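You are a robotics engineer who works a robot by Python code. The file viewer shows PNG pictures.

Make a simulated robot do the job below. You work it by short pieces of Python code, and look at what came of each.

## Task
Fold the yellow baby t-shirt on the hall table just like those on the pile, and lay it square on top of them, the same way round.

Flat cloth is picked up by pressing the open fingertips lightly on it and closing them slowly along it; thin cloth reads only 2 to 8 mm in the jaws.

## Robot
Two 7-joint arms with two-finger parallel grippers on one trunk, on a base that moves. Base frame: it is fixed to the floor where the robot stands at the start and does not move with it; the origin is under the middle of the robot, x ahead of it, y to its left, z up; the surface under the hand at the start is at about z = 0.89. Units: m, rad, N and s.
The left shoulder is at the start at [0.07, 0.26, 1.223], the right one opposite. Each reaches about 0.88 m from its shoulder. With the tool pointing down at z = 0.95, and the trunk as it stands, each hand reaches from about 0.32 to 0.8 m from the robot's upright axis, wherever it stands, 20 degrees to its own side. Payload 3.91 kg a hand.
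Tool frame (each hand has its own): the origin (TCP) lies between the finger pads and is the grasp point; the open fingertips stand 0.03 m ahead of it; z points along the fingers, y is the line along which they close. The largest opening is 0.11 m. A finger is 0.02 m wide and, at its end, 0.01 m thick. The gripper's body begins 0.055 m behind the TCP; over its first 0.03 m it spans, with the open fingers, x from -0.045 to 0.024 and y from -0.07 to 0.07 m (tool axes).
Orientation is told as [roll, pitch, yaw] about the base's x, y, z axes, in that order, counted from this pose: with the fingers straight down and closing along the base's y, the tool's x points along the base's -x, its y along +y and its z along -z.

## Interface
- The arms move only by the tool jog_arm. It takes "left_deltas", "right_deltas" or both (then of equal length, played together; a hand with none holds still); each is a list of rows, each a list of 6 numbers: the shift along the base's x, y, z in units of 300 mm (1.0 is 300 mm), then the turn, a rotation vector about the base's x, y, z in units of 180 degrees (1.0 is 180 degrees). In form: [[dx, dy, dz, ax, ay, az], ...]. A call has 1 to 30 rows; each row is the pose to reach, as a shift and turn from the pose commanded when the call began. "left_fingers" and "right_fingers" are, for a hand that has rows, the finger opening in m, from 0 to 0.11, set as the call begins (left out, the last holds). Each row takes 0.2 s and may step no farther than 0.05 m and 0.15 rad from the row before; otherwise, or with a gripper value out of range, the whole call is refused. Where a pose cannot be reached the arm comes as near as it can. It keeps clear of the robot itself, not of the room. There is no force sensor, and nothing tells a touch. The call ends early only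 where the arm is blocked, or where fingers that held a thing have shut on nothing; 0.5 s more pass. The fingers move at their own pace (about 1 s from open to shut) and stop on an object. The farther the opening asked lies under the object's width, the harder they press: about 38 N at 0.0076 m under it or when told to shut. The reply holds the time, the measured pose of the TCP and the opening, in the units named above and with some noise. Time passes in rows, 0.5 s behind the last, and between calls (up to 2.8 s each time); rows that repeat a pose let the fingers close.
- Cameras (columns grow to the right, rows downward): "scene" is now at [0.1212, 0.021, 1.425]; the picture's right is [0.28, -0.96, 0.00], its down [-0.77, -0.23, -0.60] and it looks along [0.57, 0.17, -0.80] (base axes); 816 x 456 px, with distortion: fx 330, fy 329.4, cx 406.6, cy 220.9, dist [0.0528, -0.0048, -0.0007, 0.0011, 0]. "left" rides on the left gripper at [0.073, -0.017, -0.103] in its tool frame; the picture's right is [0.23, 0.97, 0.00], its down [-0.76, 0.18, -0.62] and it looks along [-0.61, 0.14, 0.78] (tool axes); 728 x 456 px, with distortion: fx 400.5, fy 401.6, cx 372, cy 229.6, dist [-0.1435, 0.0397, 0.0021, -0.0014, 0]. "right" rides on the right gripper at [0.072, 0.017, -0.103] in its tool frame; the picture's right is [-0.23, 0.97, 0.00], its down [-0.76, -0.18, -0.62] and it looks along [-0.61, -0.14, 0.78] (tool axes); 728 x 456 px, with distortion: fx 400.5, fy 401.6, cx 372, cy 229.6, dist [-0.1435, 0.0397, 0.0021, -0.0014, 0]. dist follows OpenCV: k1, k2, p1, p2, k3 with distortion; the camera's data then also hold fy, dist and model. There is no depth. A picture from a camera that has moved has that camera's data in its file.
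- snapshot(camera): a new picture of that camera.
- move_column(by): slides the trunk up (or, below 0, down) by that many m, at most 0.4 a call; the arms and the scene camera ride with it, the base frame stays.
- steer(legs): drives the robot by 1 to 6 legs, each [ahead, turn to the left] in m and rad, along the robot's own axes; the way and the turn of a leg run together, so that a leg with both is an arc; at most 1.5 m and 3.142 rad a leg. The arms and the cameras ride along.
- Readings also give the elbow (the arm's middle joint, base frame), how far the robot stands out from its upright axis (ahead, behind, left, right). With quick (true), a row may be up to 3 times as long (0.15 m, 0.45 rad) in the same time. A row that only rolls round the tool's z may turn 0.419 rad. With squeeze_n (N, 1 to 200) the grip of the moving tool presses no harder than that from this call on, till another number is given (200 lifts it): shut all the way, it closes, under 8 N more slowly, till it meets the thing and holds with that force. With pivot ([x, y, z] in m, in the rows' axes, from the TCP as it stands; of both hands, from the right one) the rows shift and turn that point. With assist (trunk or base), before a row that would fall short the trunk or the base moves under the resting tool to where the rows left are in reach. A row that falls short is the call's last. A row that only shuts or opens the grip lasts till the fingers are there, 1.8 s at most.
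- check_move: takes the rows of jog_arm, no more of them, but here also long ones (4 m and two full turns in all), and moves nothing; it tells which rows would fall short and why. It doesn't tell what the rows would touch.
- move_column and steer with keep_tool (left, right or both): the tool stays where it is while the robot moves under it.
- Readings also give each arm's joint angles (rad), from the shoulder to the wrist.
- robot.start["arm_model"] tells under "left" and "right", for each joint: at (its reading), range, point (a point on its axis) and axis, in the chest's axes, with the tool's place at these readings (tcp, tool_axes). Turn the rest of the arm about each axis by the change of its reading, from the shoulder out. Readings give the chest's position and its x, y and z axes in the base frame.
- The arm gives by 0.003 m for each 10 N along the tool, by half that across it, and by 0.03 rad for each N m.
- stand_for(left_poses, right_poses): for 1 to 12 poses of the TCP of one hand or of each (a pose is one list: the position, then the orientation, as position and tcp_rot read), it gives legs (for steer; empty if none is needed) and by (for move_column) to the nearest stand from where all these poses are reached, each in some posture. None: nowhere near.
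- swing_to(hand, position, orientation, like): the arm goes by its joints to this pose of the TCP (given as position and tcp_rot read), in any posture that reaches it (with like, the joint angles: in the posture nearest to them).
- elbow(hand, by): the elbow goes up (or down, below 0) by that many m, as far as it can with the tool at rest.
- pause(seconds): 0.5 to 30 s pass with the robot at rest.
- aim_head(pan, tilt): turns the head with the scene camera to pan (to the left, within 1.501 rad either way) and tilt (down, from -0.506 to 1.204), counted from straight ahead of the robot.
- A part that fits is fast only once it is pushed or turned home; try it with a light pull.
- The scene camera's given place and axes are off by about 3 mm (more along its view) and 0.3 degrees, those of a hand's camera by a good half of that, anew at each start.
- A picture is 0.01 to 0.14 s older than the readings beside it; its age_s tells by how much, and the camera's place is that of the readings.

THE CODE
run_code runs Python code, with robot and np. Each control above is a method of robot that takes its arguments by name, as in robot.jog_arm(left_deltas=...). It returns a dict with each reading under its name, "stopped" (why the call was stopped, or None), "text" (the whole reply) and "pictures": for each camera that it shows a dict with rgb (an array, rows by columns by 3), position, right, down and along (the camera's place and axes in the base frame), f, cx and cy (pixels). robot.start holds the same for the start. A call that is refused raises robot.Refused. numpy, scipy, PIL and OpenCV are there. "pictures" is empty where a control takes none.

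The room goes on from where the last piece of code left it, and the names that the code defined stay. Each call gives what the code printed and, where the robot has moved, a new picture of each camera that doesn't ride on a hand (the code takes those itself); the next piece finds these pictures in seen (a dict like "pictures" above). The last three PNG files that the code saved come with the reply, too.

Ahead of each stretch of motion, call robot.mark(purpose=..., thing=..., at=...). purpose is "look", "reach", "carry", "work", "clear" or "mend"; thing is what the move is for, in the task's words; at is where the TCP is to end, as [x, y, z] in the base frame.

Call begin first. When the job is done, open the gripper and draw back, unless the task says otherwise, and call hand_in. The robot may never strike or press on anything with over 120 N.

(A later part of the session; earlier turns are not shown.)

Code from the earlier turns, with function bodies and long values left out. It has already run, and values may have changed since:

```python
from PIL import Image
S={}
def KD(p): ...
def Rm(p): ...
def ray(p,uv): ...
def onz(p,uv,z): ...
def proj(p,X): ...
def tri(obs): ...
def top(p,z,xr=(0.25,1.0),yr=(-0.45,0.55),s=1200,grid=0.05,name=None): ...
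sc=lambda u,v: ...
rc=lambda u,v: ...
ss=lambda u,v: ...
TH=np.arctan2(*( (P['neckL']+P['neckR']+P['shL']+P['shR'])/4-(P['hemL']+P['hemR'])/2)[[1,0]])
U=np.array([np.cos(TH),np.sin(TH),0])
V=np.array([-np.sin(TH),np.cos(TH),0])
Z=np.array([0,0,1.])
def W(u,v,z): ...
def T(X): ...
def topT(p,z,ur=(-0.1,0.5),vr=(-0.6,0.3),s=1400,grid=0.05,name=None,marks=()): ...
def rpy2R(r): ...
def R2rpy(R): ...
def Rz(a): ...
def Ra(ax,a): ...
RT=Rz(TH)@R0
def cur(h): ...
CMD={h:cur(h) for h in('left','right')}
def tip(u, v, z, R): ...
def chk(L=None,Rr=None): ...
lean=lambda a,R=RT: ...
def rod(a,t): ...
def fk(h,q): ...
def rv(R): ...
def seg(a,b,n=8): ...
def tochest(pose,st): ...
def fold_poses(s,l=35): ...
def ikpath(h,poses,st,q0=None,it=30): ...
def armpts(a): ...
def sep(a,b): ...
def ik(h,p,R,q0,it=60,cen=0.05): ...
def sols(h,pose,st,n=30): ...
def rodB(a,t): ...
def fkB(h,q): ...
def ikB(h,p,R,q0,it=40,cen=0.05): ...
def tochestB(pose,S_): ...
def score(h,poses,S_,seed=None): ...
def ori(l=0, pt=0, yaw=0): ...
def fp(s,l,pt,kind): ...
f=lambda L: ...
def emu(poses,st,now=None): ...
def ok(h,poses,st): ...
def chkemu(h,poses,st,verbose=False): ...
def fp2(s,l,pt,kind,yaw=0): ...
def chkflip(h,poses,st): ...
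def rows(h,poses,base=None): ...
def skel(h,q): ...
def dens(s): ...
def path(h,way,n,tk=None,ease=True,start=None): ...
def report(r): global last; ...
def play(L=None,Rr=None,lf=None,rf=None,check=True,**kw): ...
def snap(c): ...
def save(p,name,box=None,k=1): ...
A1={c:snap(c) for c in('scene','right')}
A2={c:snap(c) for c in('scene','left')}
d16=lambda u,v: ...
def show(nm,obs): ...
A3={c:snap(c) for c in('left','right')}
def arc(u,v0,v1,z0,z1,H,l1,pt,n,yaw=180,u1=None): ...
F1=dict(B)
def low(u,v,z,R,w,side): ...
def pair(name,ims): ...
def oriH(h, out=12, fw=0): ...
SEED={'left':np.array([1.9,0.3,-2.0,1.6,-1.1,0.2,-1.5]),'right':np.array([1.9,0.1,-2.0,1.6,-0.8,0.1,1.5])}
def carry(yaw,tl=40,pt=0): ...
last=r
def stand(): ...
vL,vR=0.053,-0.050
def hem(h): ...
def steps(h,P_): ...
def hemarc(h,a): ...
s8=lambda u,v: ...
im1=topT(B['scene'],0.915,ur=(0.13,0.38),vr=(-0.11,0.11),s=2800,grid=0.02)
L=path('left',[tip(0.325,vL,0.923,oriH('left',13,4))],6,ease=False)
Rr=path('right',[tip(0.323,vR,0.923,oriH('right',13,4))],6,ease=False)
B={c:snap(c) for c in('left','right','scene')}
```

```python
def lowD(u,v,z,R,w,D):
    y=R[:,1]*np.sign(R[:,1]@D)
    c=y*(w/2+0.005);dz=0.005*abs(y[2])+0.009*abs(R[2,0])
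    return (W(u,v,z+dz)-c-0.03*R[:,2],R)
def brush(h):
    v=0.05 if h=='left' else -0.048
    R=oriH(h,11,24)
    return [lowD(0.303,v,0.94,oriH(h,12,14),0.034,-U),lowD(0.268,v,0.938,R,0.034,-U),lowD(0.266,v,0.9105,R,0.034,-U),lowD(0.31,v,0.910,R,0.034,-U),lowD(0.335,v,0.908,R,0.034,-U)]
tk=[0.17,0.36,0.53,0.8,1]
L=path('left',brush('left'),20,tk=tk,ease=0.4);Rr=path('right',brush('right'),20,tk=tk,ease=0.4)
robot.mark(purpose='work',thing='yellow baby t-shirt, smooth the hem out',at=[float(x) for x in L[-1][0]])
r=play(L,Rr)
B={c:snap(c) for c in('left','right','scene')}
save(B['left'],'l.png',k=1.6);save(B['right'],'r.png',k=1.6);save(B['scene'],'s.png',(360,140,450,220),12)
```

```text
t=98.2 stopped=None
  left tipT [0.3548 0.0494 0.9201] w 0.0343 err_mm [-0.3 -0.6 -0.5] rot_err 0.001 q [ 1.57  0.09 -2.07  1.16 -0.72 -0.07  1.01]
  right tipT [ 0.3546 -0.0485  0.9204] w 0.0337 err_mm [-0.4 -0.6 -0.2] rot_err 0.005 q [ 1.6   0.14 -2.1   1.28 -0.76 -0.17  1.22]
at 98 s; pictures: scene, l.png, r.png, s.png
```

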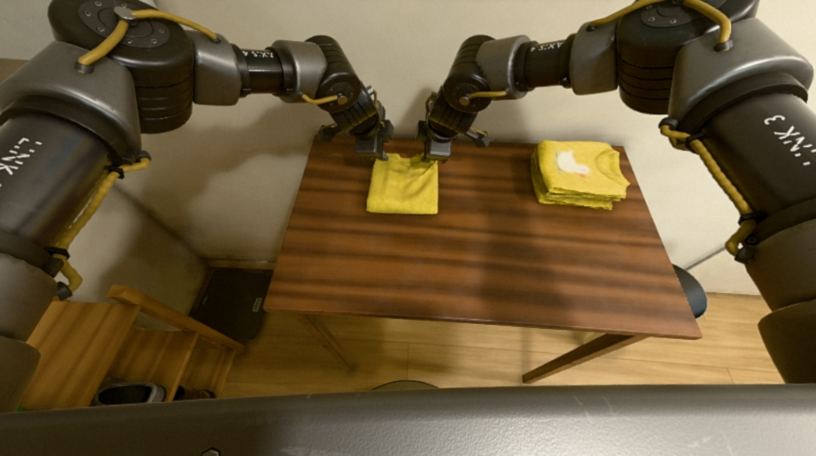

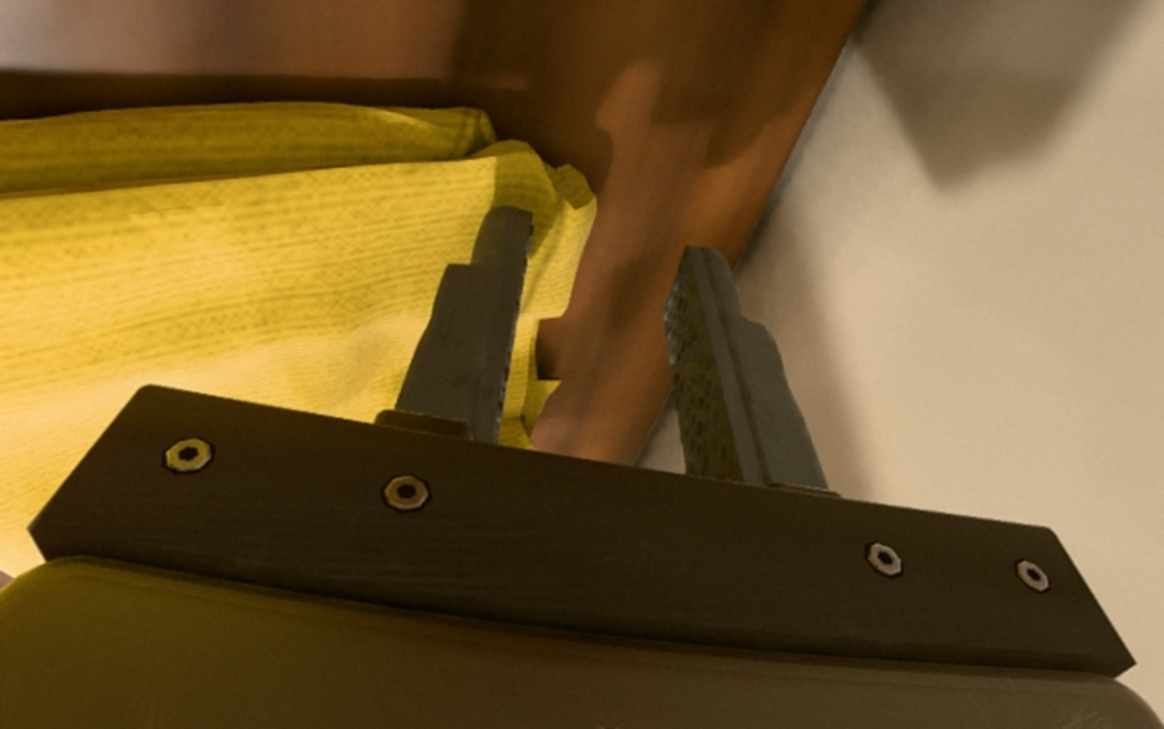

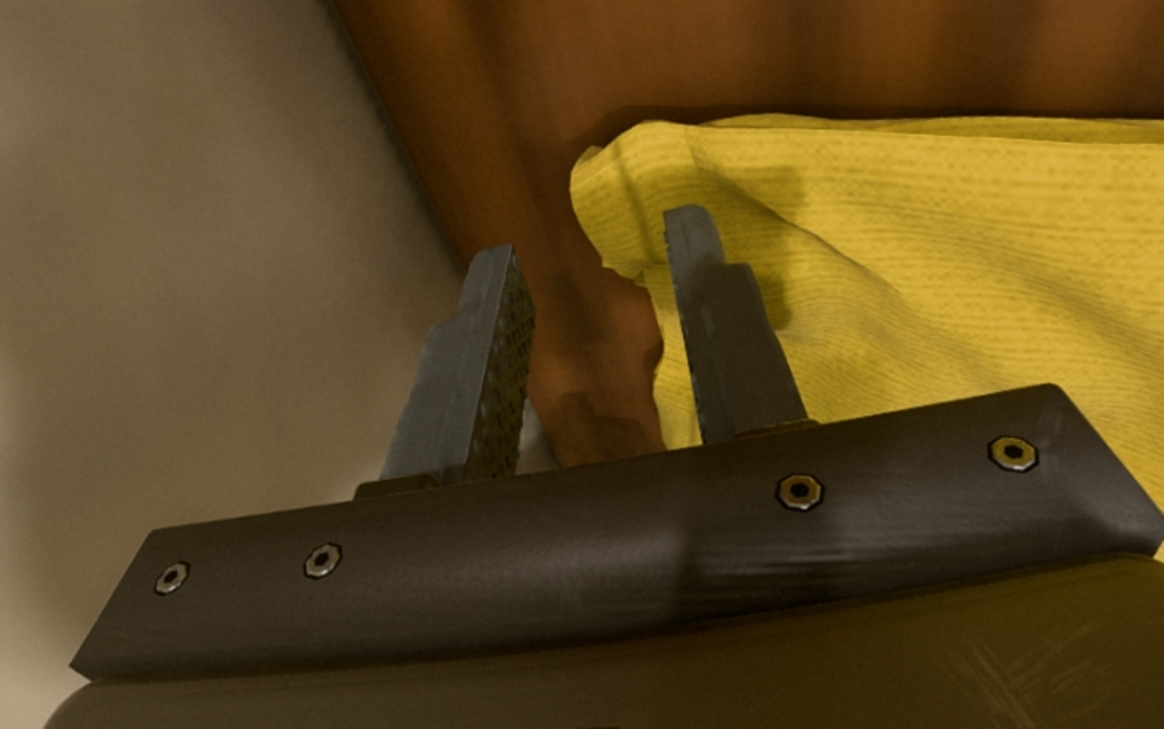

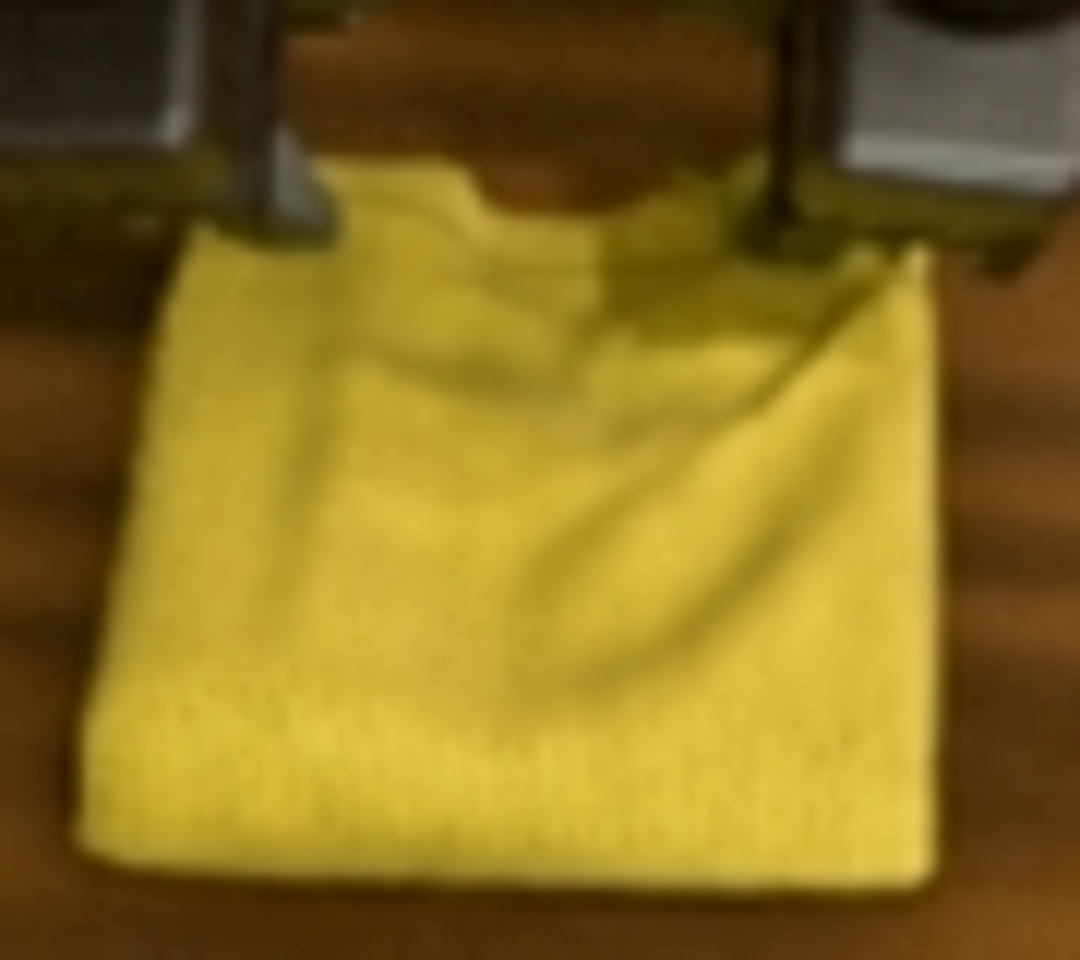

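```python
Rp=lambda fw,out=0:Ra(V,-np.radians(fw))@Ra(U,-np.radians(out))@Rz(np.radians(90))@RT   # camera on the -v side
Rq=lambda l,pt=0:ori(l,pt,180)
now=stand();print(np.round(now,3))
SEED['left']=np.array([1.7,0.2,-2.0,1.8,-1.0,0.0,-1.5])
pick=[tip(0.16,0,0.96,Rp(45)),tip(0.2,0,0.915,Rp(45)),tip(0.19,0,0.898,Rp(45)),tip(0.22,0,1.0,Rp(28)),tip(0.26,0,1.1,Rp(8)),tip(0.26,0,1.15,ori(0,5,125))]
for dz in(0.08,0.13,0.18):
    m,q=score('left',pick,np.array([(now[0],now[1],now[2],dz)]));print(dz,m.round(2),q[0,:,6].round(2))
place=[tip(0.29,-0.42,1.15,Rq(-25)),tip(0.306,-0.44,1.11,Rq(-45)),tip(0.306,-0.36,1.04,Rq(-55)),tip(0.306,-0.30,0.965,Rq(-62)),tip(0.306,-0.24,0.98,Rq(-62))]
SEED['left']=np.array([1.7,0.2,-2.0,1.6,-1.0,0.0,0.0])
for turn in(-25,-30,-35,-40,-45):
  for d in(0,0.05,0.09):
    hd=now[2]+np.radians(turn);o=[]
    for dz in(0.08,0.16):
        st=(now[0]+d*np.cos(hd),now[1]+d*np.sin(hd),hd,dz)
        o.append(score('left',place,np.array([st]))[0][0].round(2))
    print(turn,d,np.round(st[:2],3),*o)
```

```text
[-0.332 -0.042  0.091  0.08 ]
0.08 [[0.06 0.19 0.17 0.33 0.27 0.23]] [-0.74 -1.14 -1.12 -1.41 -1.78 -1.23]
0.13 [[0.09 0.24 0.23 0.33 0.28 0.25]] [-0.83 -1.41 -1.52 -1.49 -1.79 -1.22]
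0.18 [[0.1  0.4  0.45 0.28 0.28 0.26]] [-1.02 -1.8  -2.02 -1.63 -1.84 -1.23]
-25 0 [-0.332 -0.042] [-0.01  0.19  0.57  0.7   0.74] [-0.01  0.14  0.51  0.64  0.74]
-25 0.05 [-0.285 -0.059] [0.1  0.35 0.67 0.79 0.82] [0.11 0.33 0.63 0.76 0.84]
-25 0.09 [-0.247 -0.073] [0.21 0.42 0.73 0.8  0.78] [0.22 0.41 0.7  0.81 0.84]
-30 0 [-0.332 -0.042] [0.11 0.38 0.72 0.78 0.81] [0.12 0.36 0.68 0.79 0.82]
-30 0.05 [-0.286 -0.063] [0.28 0.51 0.81 0.82 0.85] [0.3  0.5  0.78 0.83 0.86]
-30 0.09 [-0.25 -0.08] [0.37 0.58 0.79 0.8  0.69] [0.38 0.57 0.79 0.8  0.83]
-35 0 [-0.332 -0.042] [0.29 0.55 0.83 0.85 0.87] [0.31 0.54 0.83 0.86 0.89]
-35 0.05 [-0.288 -0.067] [0.45 0.67 0.8  0.81 0.76] [0.47 0.66 0.8  0.82 0.85]
-35 0.09 [-0.254 -0.087] [0.53 0.72 0.75 0.74 0.62] [0.54 0.72 0.78 0.79 0.79]
-40 0 [-0.332 -0.042] [0.48 0.71 0.82 0.85 0.87] [0.5  0.7  0.83 0.86 0.88]
-40 0.05 [-0.291 -0.071] [0.53 0.75 0.78 0.8  0.69] [0.56 0.76 0.79 0.81 0.84]
-40 0.09 [-0.258 -0.094] [0.53 0.74 0.65 0.66 0.55] [0.56 0.75 0.77 0.79 0.73]
-45 0 [-0.332 -0.042] [0.51 0.75 0.8  0.83 0.79] [0.55 0.77 0.81 0.85 0.87]
-45 0.05 [-0.293 -0.074] [0.51 0.73 0.72 0.73 0.62] [0.55 0.75 0.78 0.81 0.8 ]
-45 0.09 [-0.263 -0.1  ] [0.52 0.72 0.57 0.6  0.5 ] [0.55 0.74 0.69 0.78 0.68]
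at 98 s; pictures: none, as the robot has not moved
```

```python
Rb=Rz(now[2]+TH);cb=W(now[0],now[1],0)
parkR=(cb+Rb@np.array([0.42,-0.24,1.12]),Rz(now[2])@ori(0,0,120))
upL=(CMD['left'][0]+Z*0.04,CMD['left'][1]);upR=(CMD['right'][0]+Z*0.04,CMD['right'][1])
L=path('left',[upL,tip(0.25,0.07,1.02,ori(-12,28,190))],16,tk=[0.2,1],ease=0.4)
Rr=path('right',[upR,parkR],16,tk=[0.2,1],ease=0.4)
print(steps('left',L),steps('right',Rr))
robot.mark(purpose='clear',thing='yellow baby t-shirt',at=[float(x) for x in L[-1][0]])
r=play(L,Rr,lf=0.05)
print(last['stands out'])
B={c:snap(c) for c in('left','right','scene')}
save(B['left'],'l.png',k=1.6);save(B['scene'],'s.png',(360,140,450,220),12)
topT(B['scene'],0.91,ur=(0.13,0.4),vr=(-0.12,0.12),s=3400,grid=0.02,name='t.png');
```

```text
(np.float64(0.013), np.float64(0.148)) (np.float64(0.036), np.float64(0.082))
t=102.6 stopped=None
  left tipT [0.2496 0.0698 1.0206] w 0.0503 err_mm [-0.3 -0.3  0.7] rot_err 0.005 q [ 1.92  0.22 -2.2   1.87 -0.73 -0.3   0.15]
  right tipT [ 0.1082 -0.2444  1.0897] w 0.0337 err_mm [-0.1 -1.  -0.3] rot_err 0.002 q [ 2.16  0.6  -2.1   2.27 -1.13  0.26  1.07]
[0.61, 0.28, 0.39, 0.53]
at 103 s; pictures: scene, l.png, s.png, t.png
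```

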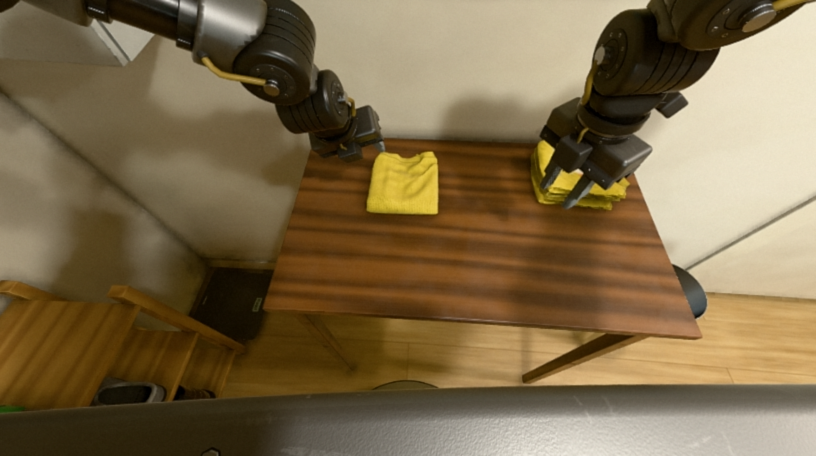

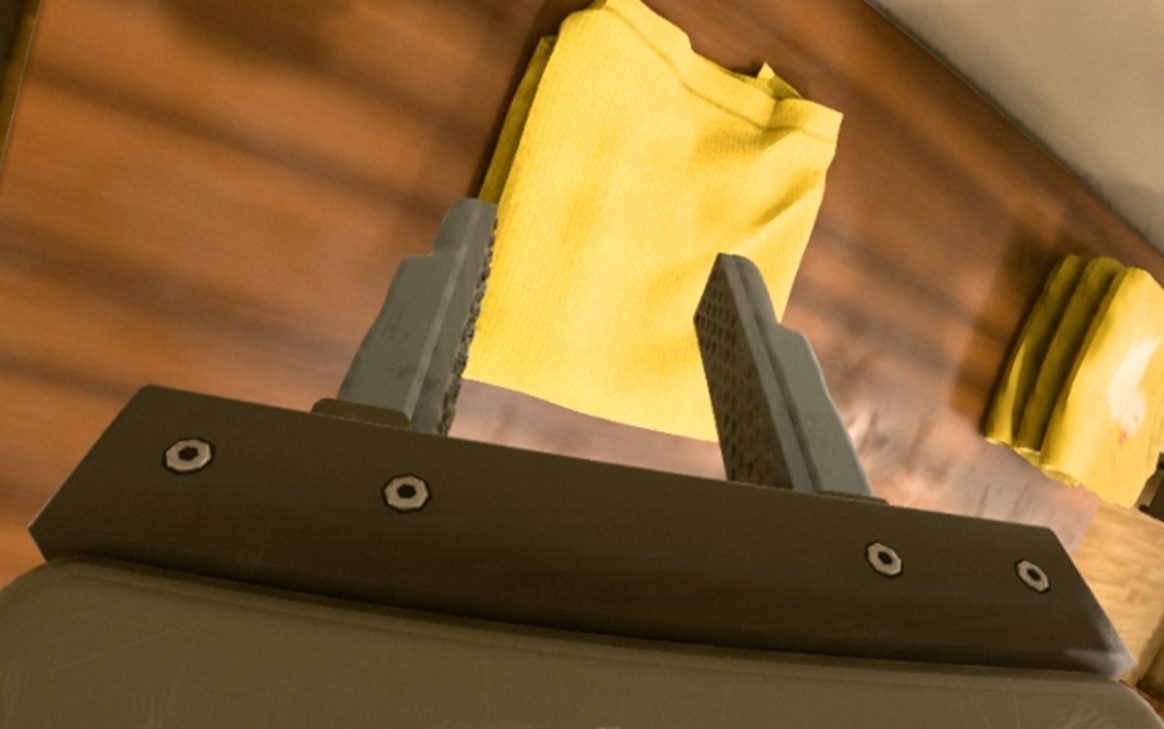

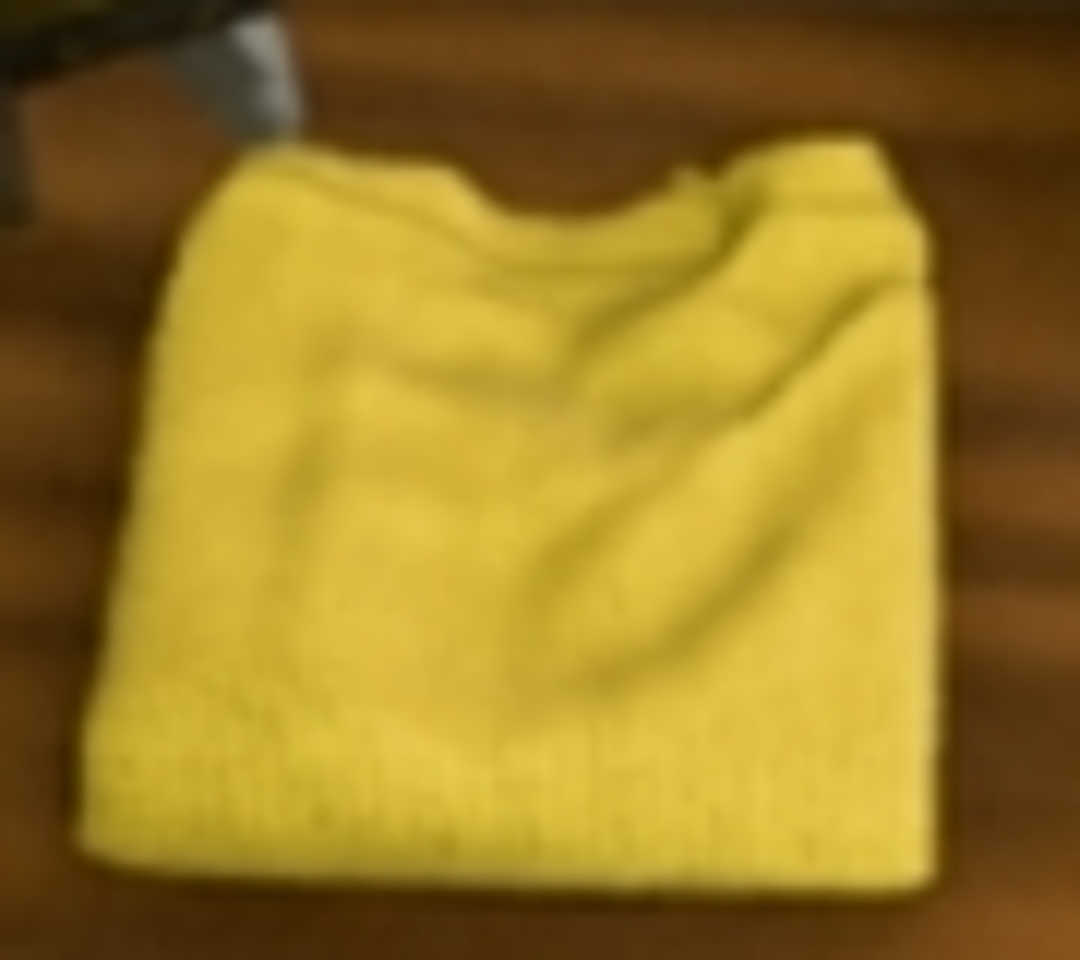

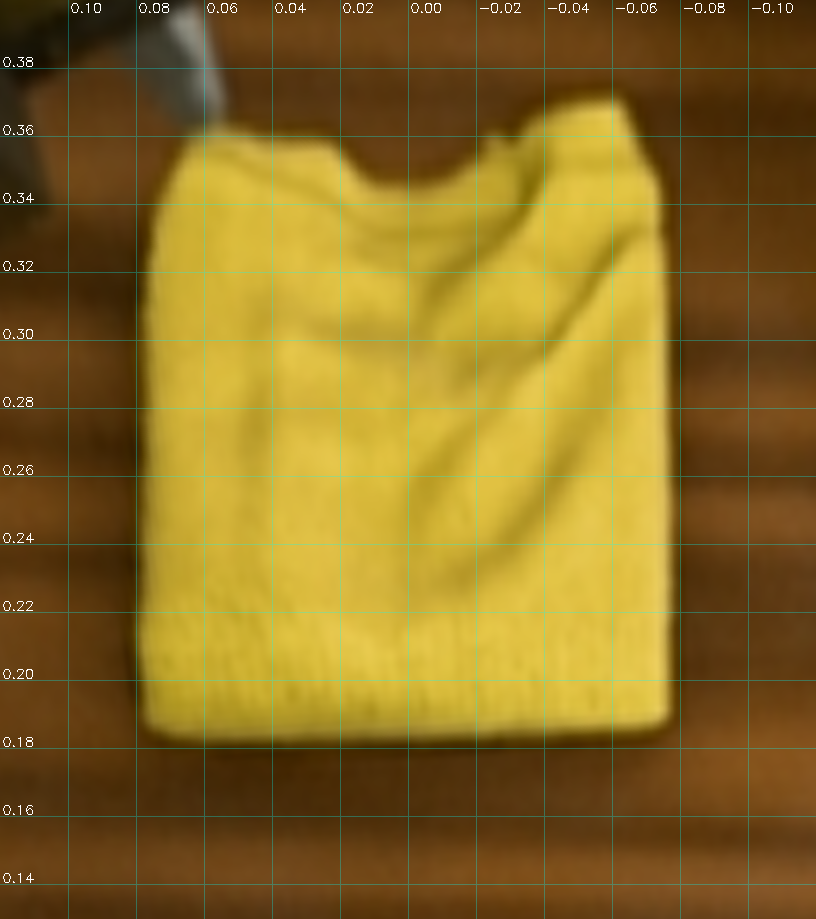

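```python
RP=Rp(45)
pre=lowD(0.155,0.001,0.925,RP,0.05,-U);dn=lowD(0.166,0.001,0.8895,RP,0.05,-U)
L=path('left',[pre,dn],23,tk=[0.8,1],ease=0.35)
print(steps('left',L))
robot.mark(purpose='reach',thing='folded yellow baby t-shirt, at its fold',at=[float(x) for x in lowD(0.192,0.001,0.8895,RP,0.005,-U)[0]])
r=play(L)
B={c:snap(c) for c in('left','right','scene')}
save(B['left'],'l.png',k=1.6);save(B['right'],'r.png',k=1.6)
```

```text
(np.float64(0.01), np.float64(0.147))
t=108.4 stopped=None
  left tipT [1.862e-01 7.000e-04 9.151e-01] w 0.0503 err_mm [-1.  -0.2  0.9] rot_err 0.005 q [ 1.61 -0.26 -2.28  1.84 -1.25 -0.85 -1.  ]
  right tipT [ 0.1073 -0.2444  1.0902] w 0.0337 err_mm [-1.  -1.   0.2] rot_err 0.002 q [ 2.16  0.6  -2.1   2.27 -1.13  0.26  1.07]
at 108 s; pictures: scene, l.png, r.png
```

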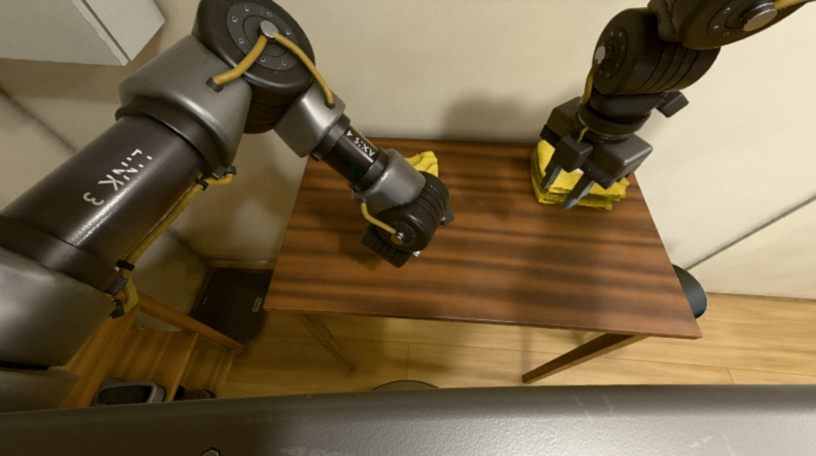

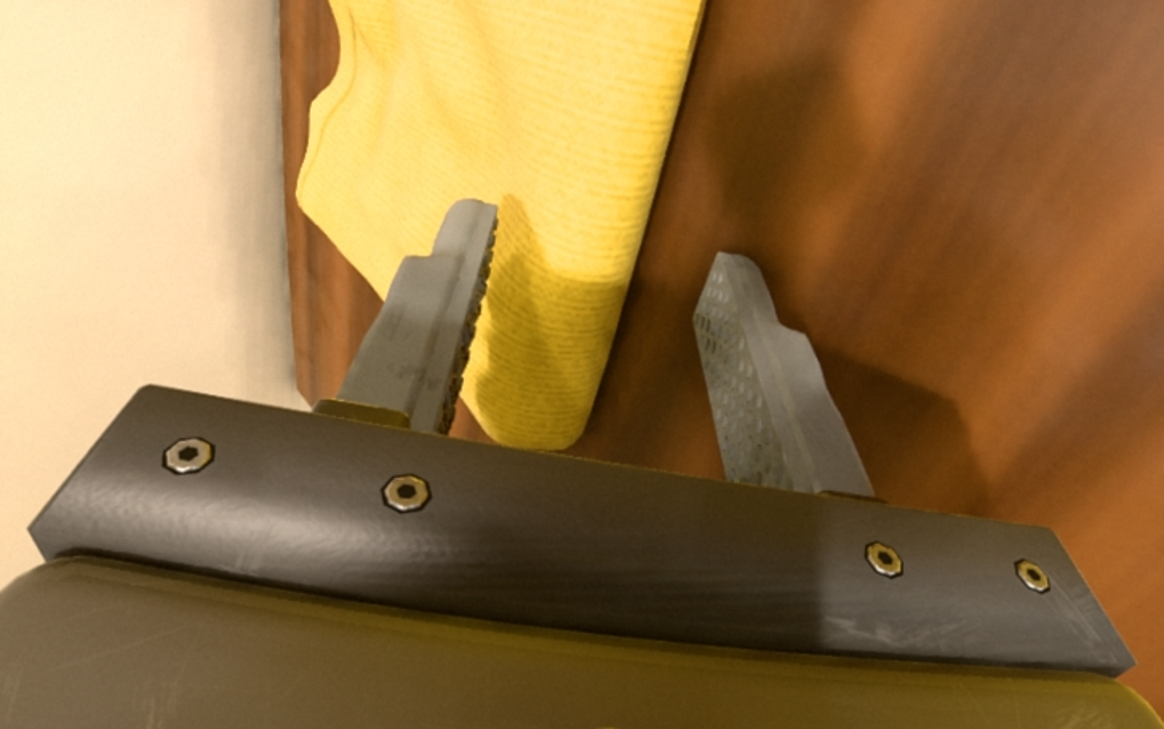

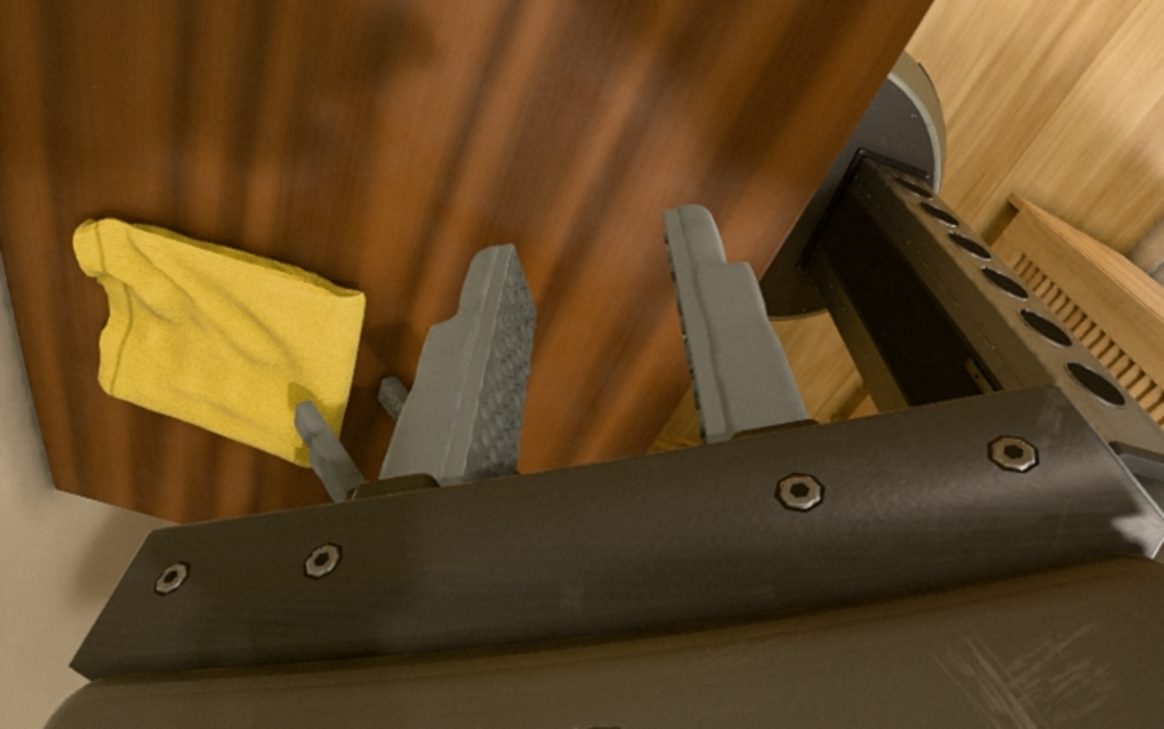

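```python
Bp=dict(B)
L=path('left',[lowD(0.194,0.001,0.890,RP,0.05,-U)],6)
r=play(L)
B={c:snap(c) for c in('left','right')}
save(B['left'],'l.png',k=1.6)
pair('t.png',[np.array(Image.fromarray(x['right']['rgb'][120:320,30:270]).resize((720,600),Image.BICUBIC)) for x in(Bp,B)])
```

```text
t=110.1 stopped=None
  left tipT [0.2145 0.001  0.9152] w 0.0503 err_mm [-0.6  0.1  0.5] rot_err 0.006 q [ 1.55 -0.15 -2.17  1.75 -1.22 -0.88 -1.24]
  right tipT [ 0.108  -0.2445  1.0899] w 0.0337 err_mm [-0.3 -1.1 -0.1] rot_err 0.003 q [ 2.17  0.6  -2.1   2.27 -1.13  0.26  1.07]
at 110 s; pictures: scene, l.png, t.png
```

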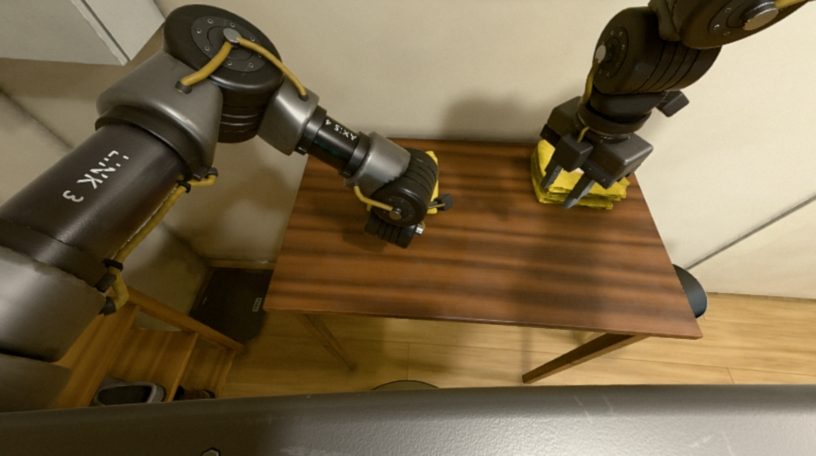

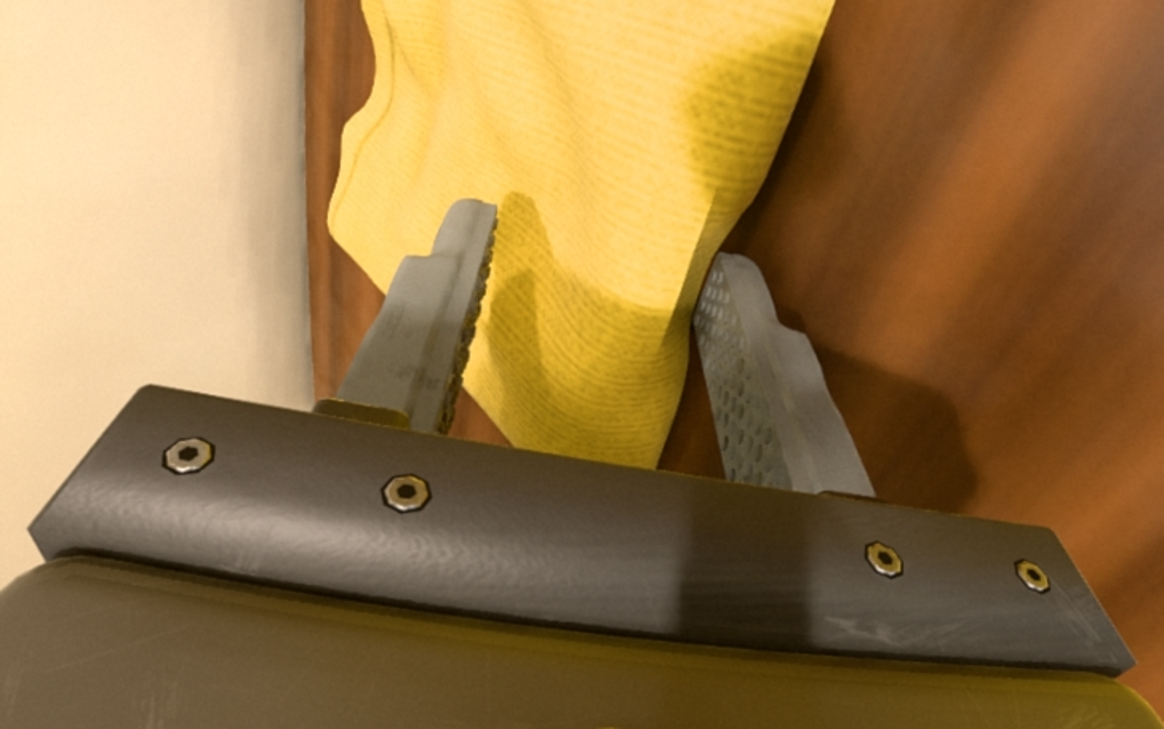

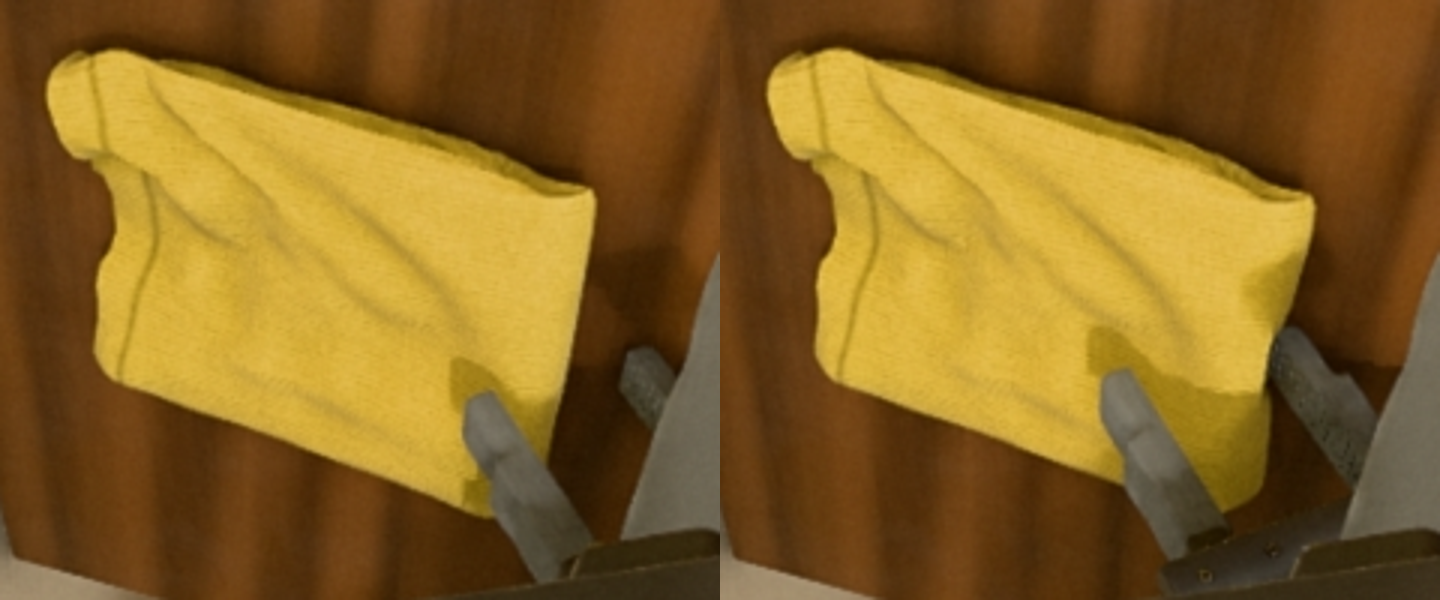

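```python
end=lowD(0.1955,0.001,0.8905,RP,0.006,-U)
L=[CMD['left']]+path('left',[end],14,ease=False)+[end]*2
r=play(L,lf=0.0,squeeze_n=6)
B={c:snap(c) for c in('left','right')}
save(B['left'],'l.png',k=1.6);save(B['right'],'r.png',(30,120,270,320),4)
```

```text
t=116.4 stopped=None
  left tipT [2.012e-01 8.000e-04 9.003e-01] w 0.0078 err_mm [-0.  -0.2  0.5] rot_err 0.004 q [ 1.52 -0.17 -2.19  1.76 -1.25 -0.92 -1.18]
  right tipT [ 0.108  -0.2445  1.0898] w 0.0337 err_mm [-0.3 -1.1 -0.2] rot_err 0.003 q [ 2.17  0.6  -2.1   2.27 -1.13  0.26  1.07]
at 117 s; pictures: scene, l.png, r.png
```

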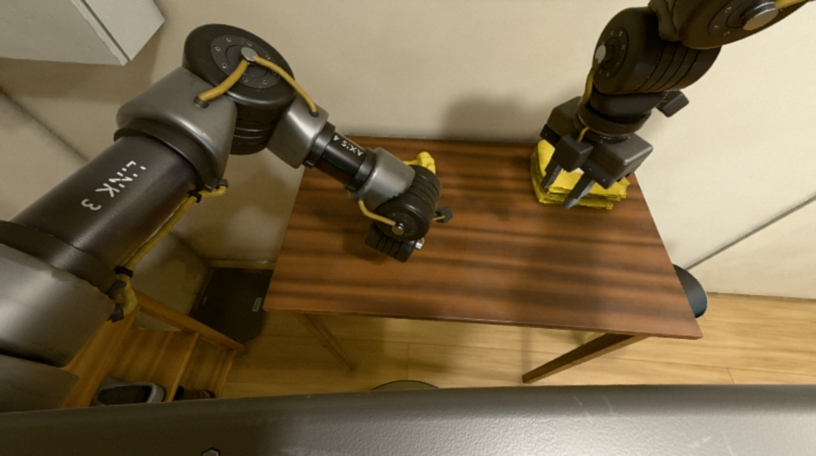

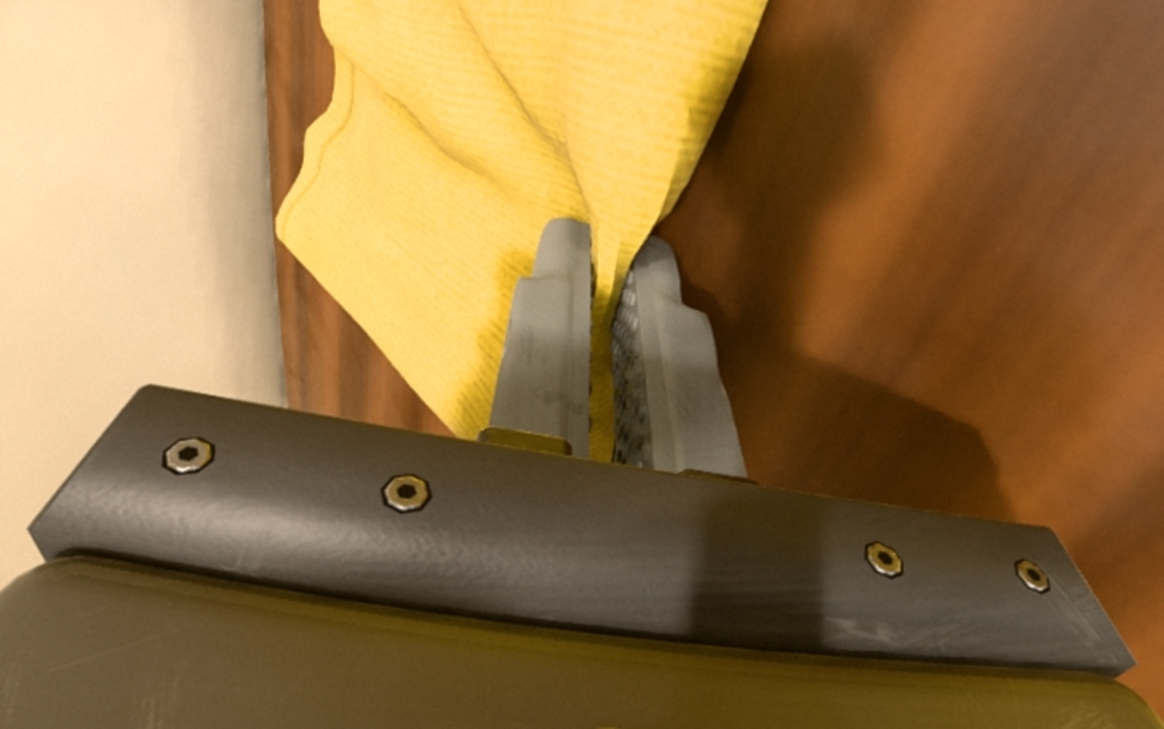

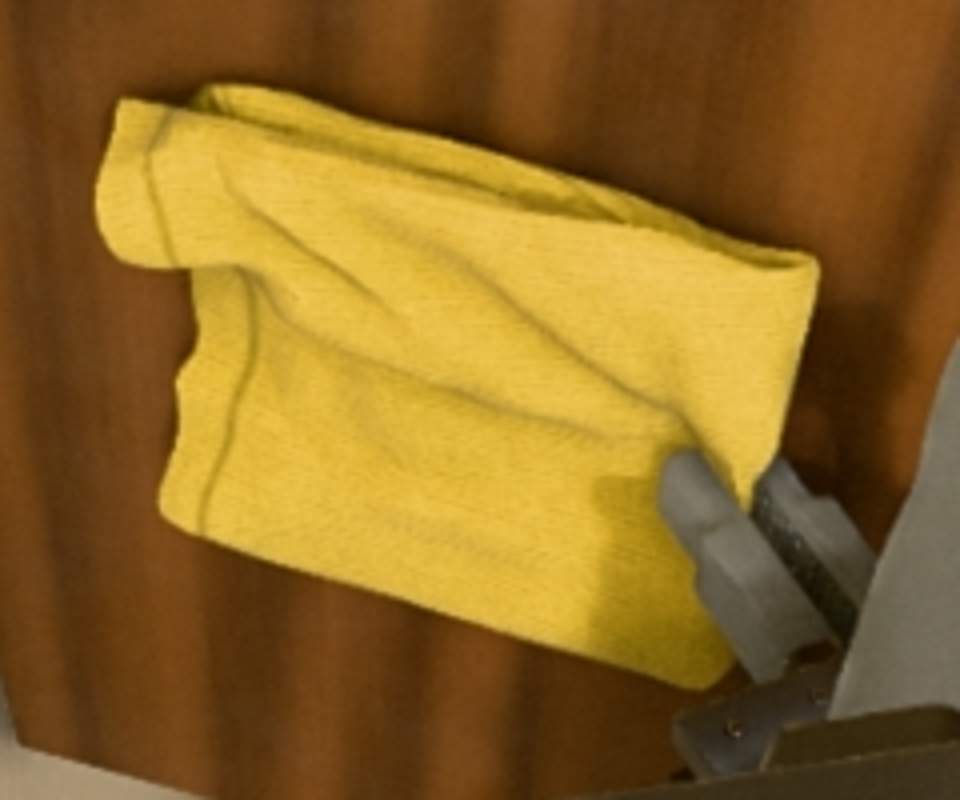

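```python
robot.mark(purpose='carry',thing='folded yellow baby t-shirt',at=[float(x) for x in tip(0.306,-0.30,0.965,Rq(-62))[0]])
L=[CMD['left']]+path('left',[tip(0.206,0.001,0.935,Rp(42)),tip(0.228,0.001,0.995,Rp(28))],9,ease=0.5)
r=play(L,lf=0.0,squeeze_n=12)
B={c:snap(c) for c in('left','right')}
save(B['left'],'l.png',k=1.6);save(B['right'],'r.png',(0,100,280,340),4)
```

```text
t=119.1 stopped=None
  left tipT [2.280e-01 7.000e-04 9.956e-01] w 0.0065 err_mm [-0.1 -0.1  0.6] rot_err 0.007 q [ 1.73 -0.03 -1.93  1.71 -1.22 -0.38 -1.49]
  right tipT [ 0.1081 -0.2443  1.0898] w 0.0337 err_mm [-0.2 -0.9 -0.2] rot_err 0.002 q [ 2.17  0.6  -2.1   2.27 -1.13  0.26  1.07]
at 119 s; pictures: scene, l.png, r.png
```

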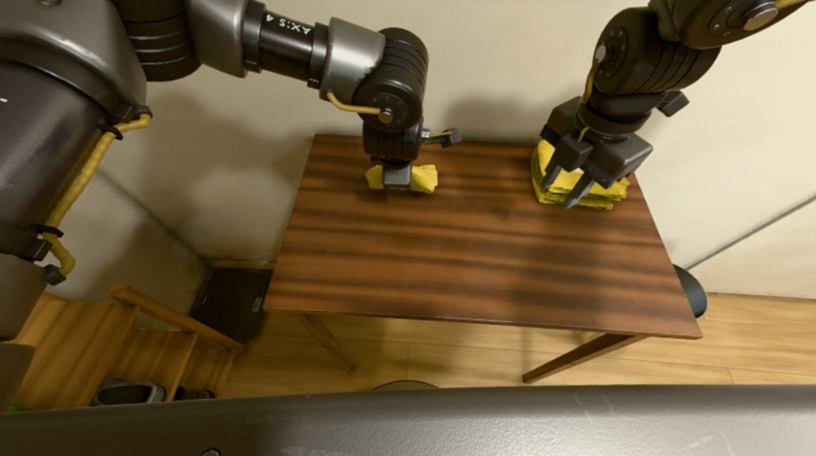

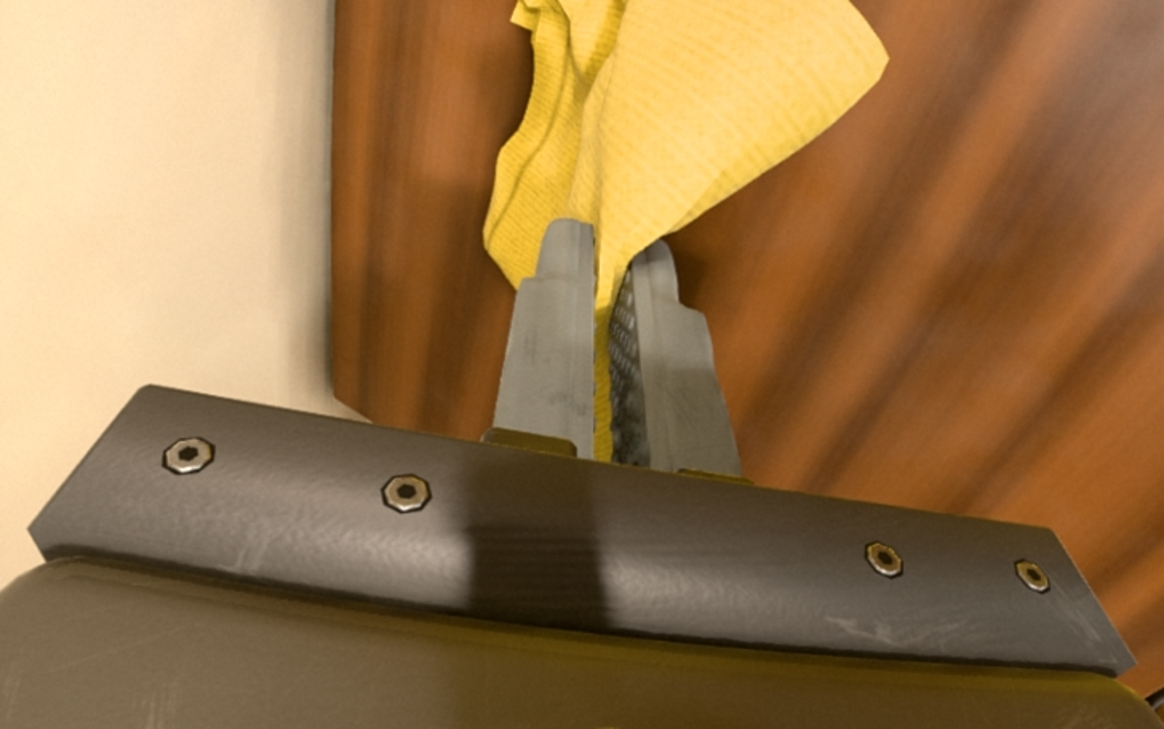

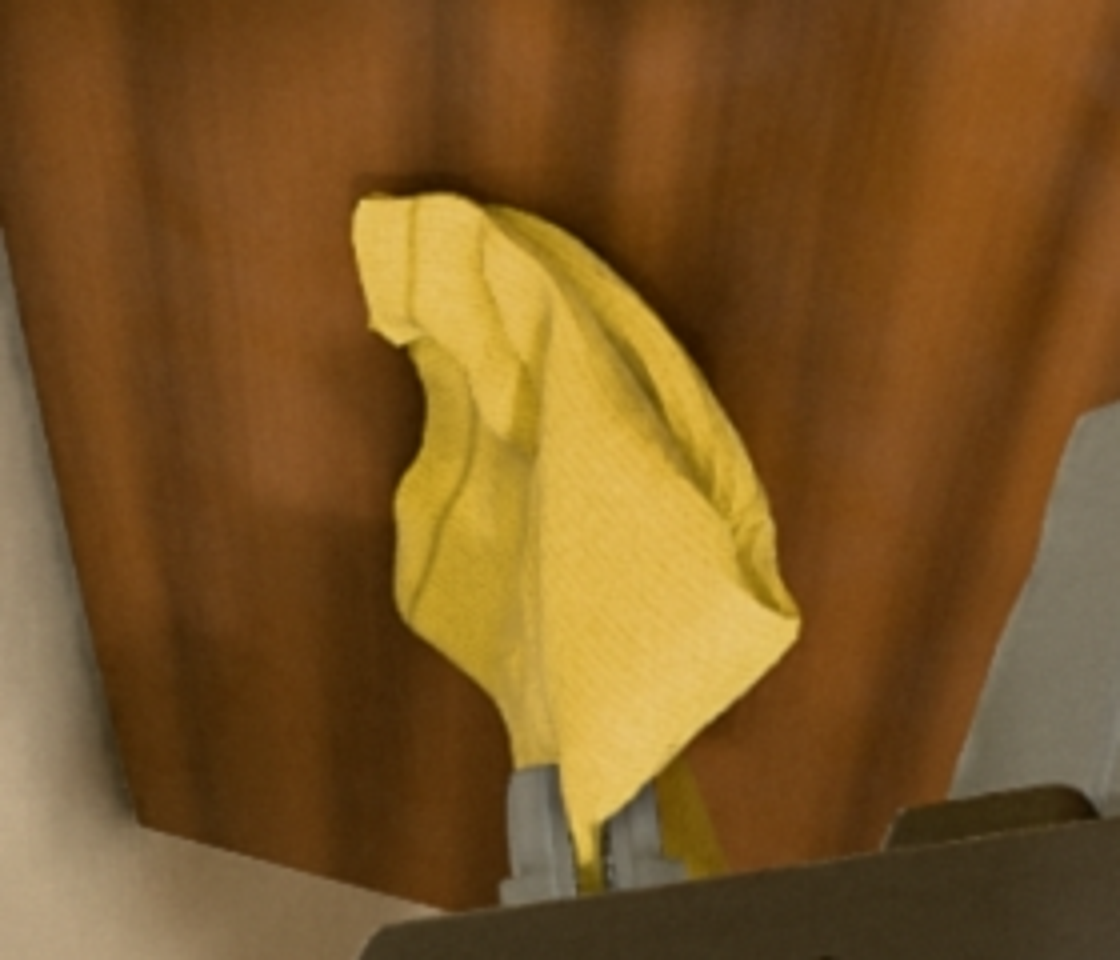

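```python
ims=[topT(p,0.0,ur=(-1.3,0.5),vr=(-1.4,0.4),s=280,grid=0.2,marks=[(now[0],now[1]),(-0.31,-0.66),(-0.11,-0.47)]) for p in(S['scene'],A2['left'],F1['left'],A1['right'],A3['right'],F1['right'])]
Image.fromarray(np.vstack([np.hstack(ims[:3]),np.hstack(ims[3:])])).save('t.png')
print(last['right_elbow'],T(last['right_elbow']))
```

```text
[0.51, -0.3, 1.471] [ 0.05641827 -0.46192376  1.471     ]
at 119 s; pictures: t.png
```

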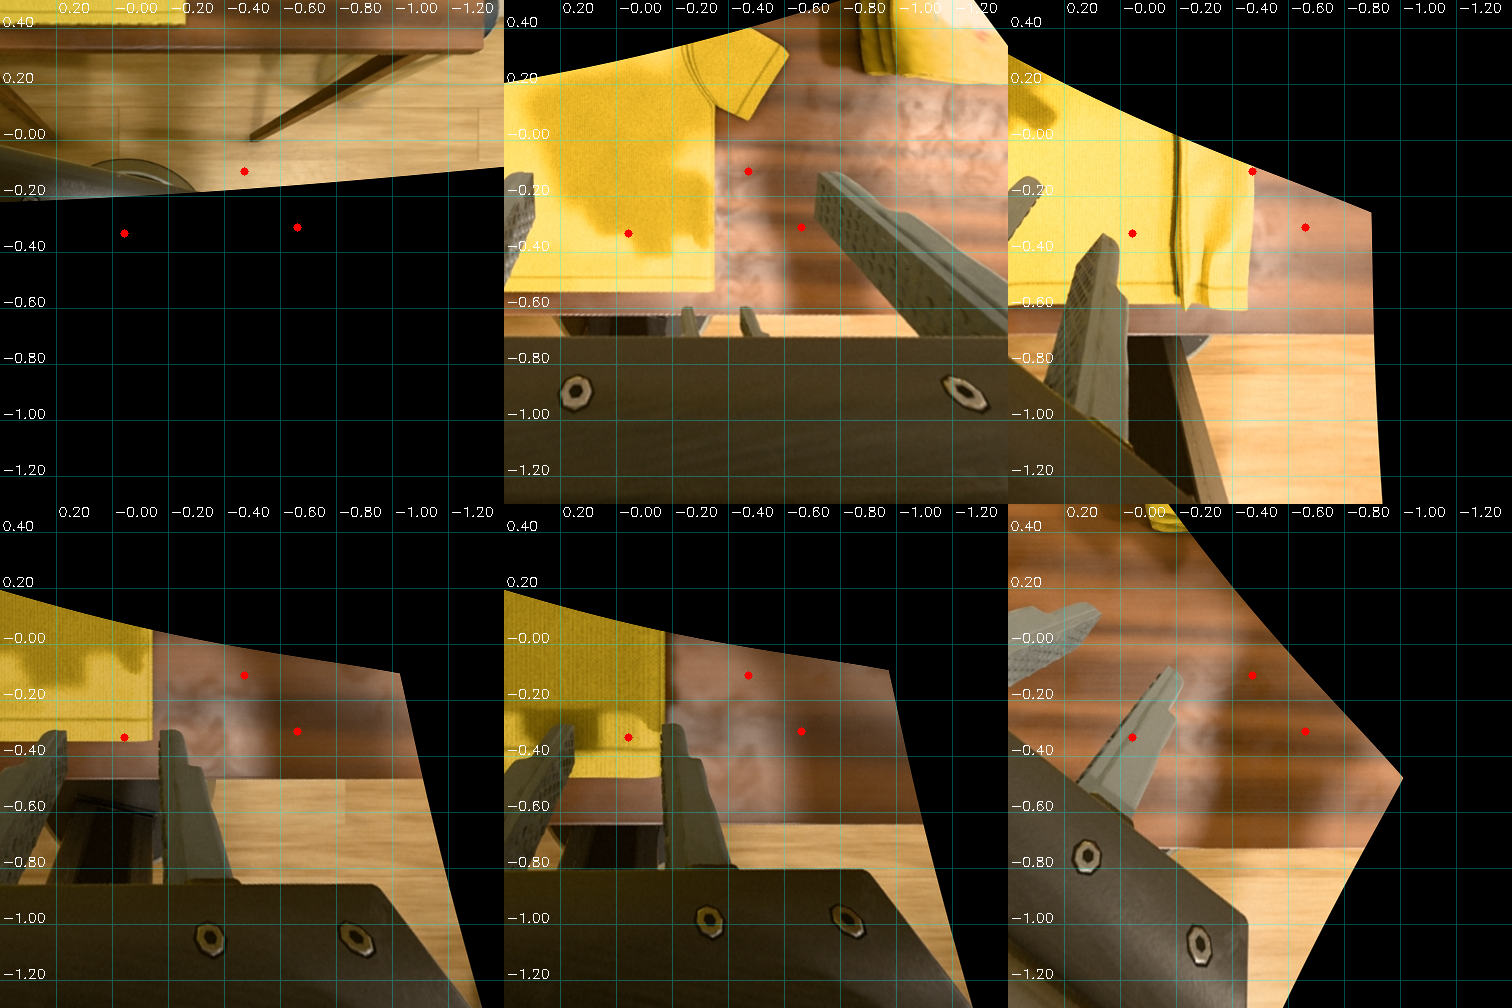

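```python
TR=np.radians(-38)
hang=tip(0.255,0.0,1.15,Rz(-TR)@ori(-12,0,180))
L=path('left',[tip(0.258,0.001,1.06,Rp(10)),tip(0.258,0.001,1.105,ori(0,4,105)),hang],28,tk=[0.17,0.33,1],ease=0.25)
print(steps('left',L))
r=play(L)
B={c:snap(c) for c in('left','right','scene')}
save(B['left'],'l.png',k=1.6);save(B['right'],'r.png',k=1.6);save(B['scene'],'s.png',(310,60,490,220),6)
```

```text
(np.float64(0.017), np.float64(0.123))
t=125.1 stopped=None
  left tipT [2.5470e-01 6.0000e-04 1.1496e+00] w 0.0061 err_mm [-0.2  0.6 -0.4] rot_err 0.003 q [ 1.98  0.04 -1.81  1.33 -1.24  0.38  0.37]
  right tipT [ 0.1082 -0.244   1.0899] w 0.0337 err_mm [-0.1 -0.6 -0.1] rot_err 0.002 q [ 2.17  0.6  -2.1   2.27 -1.13  0.26  1.07]
at 125 s; pictures: scene, l.png, r.png, s.png
```

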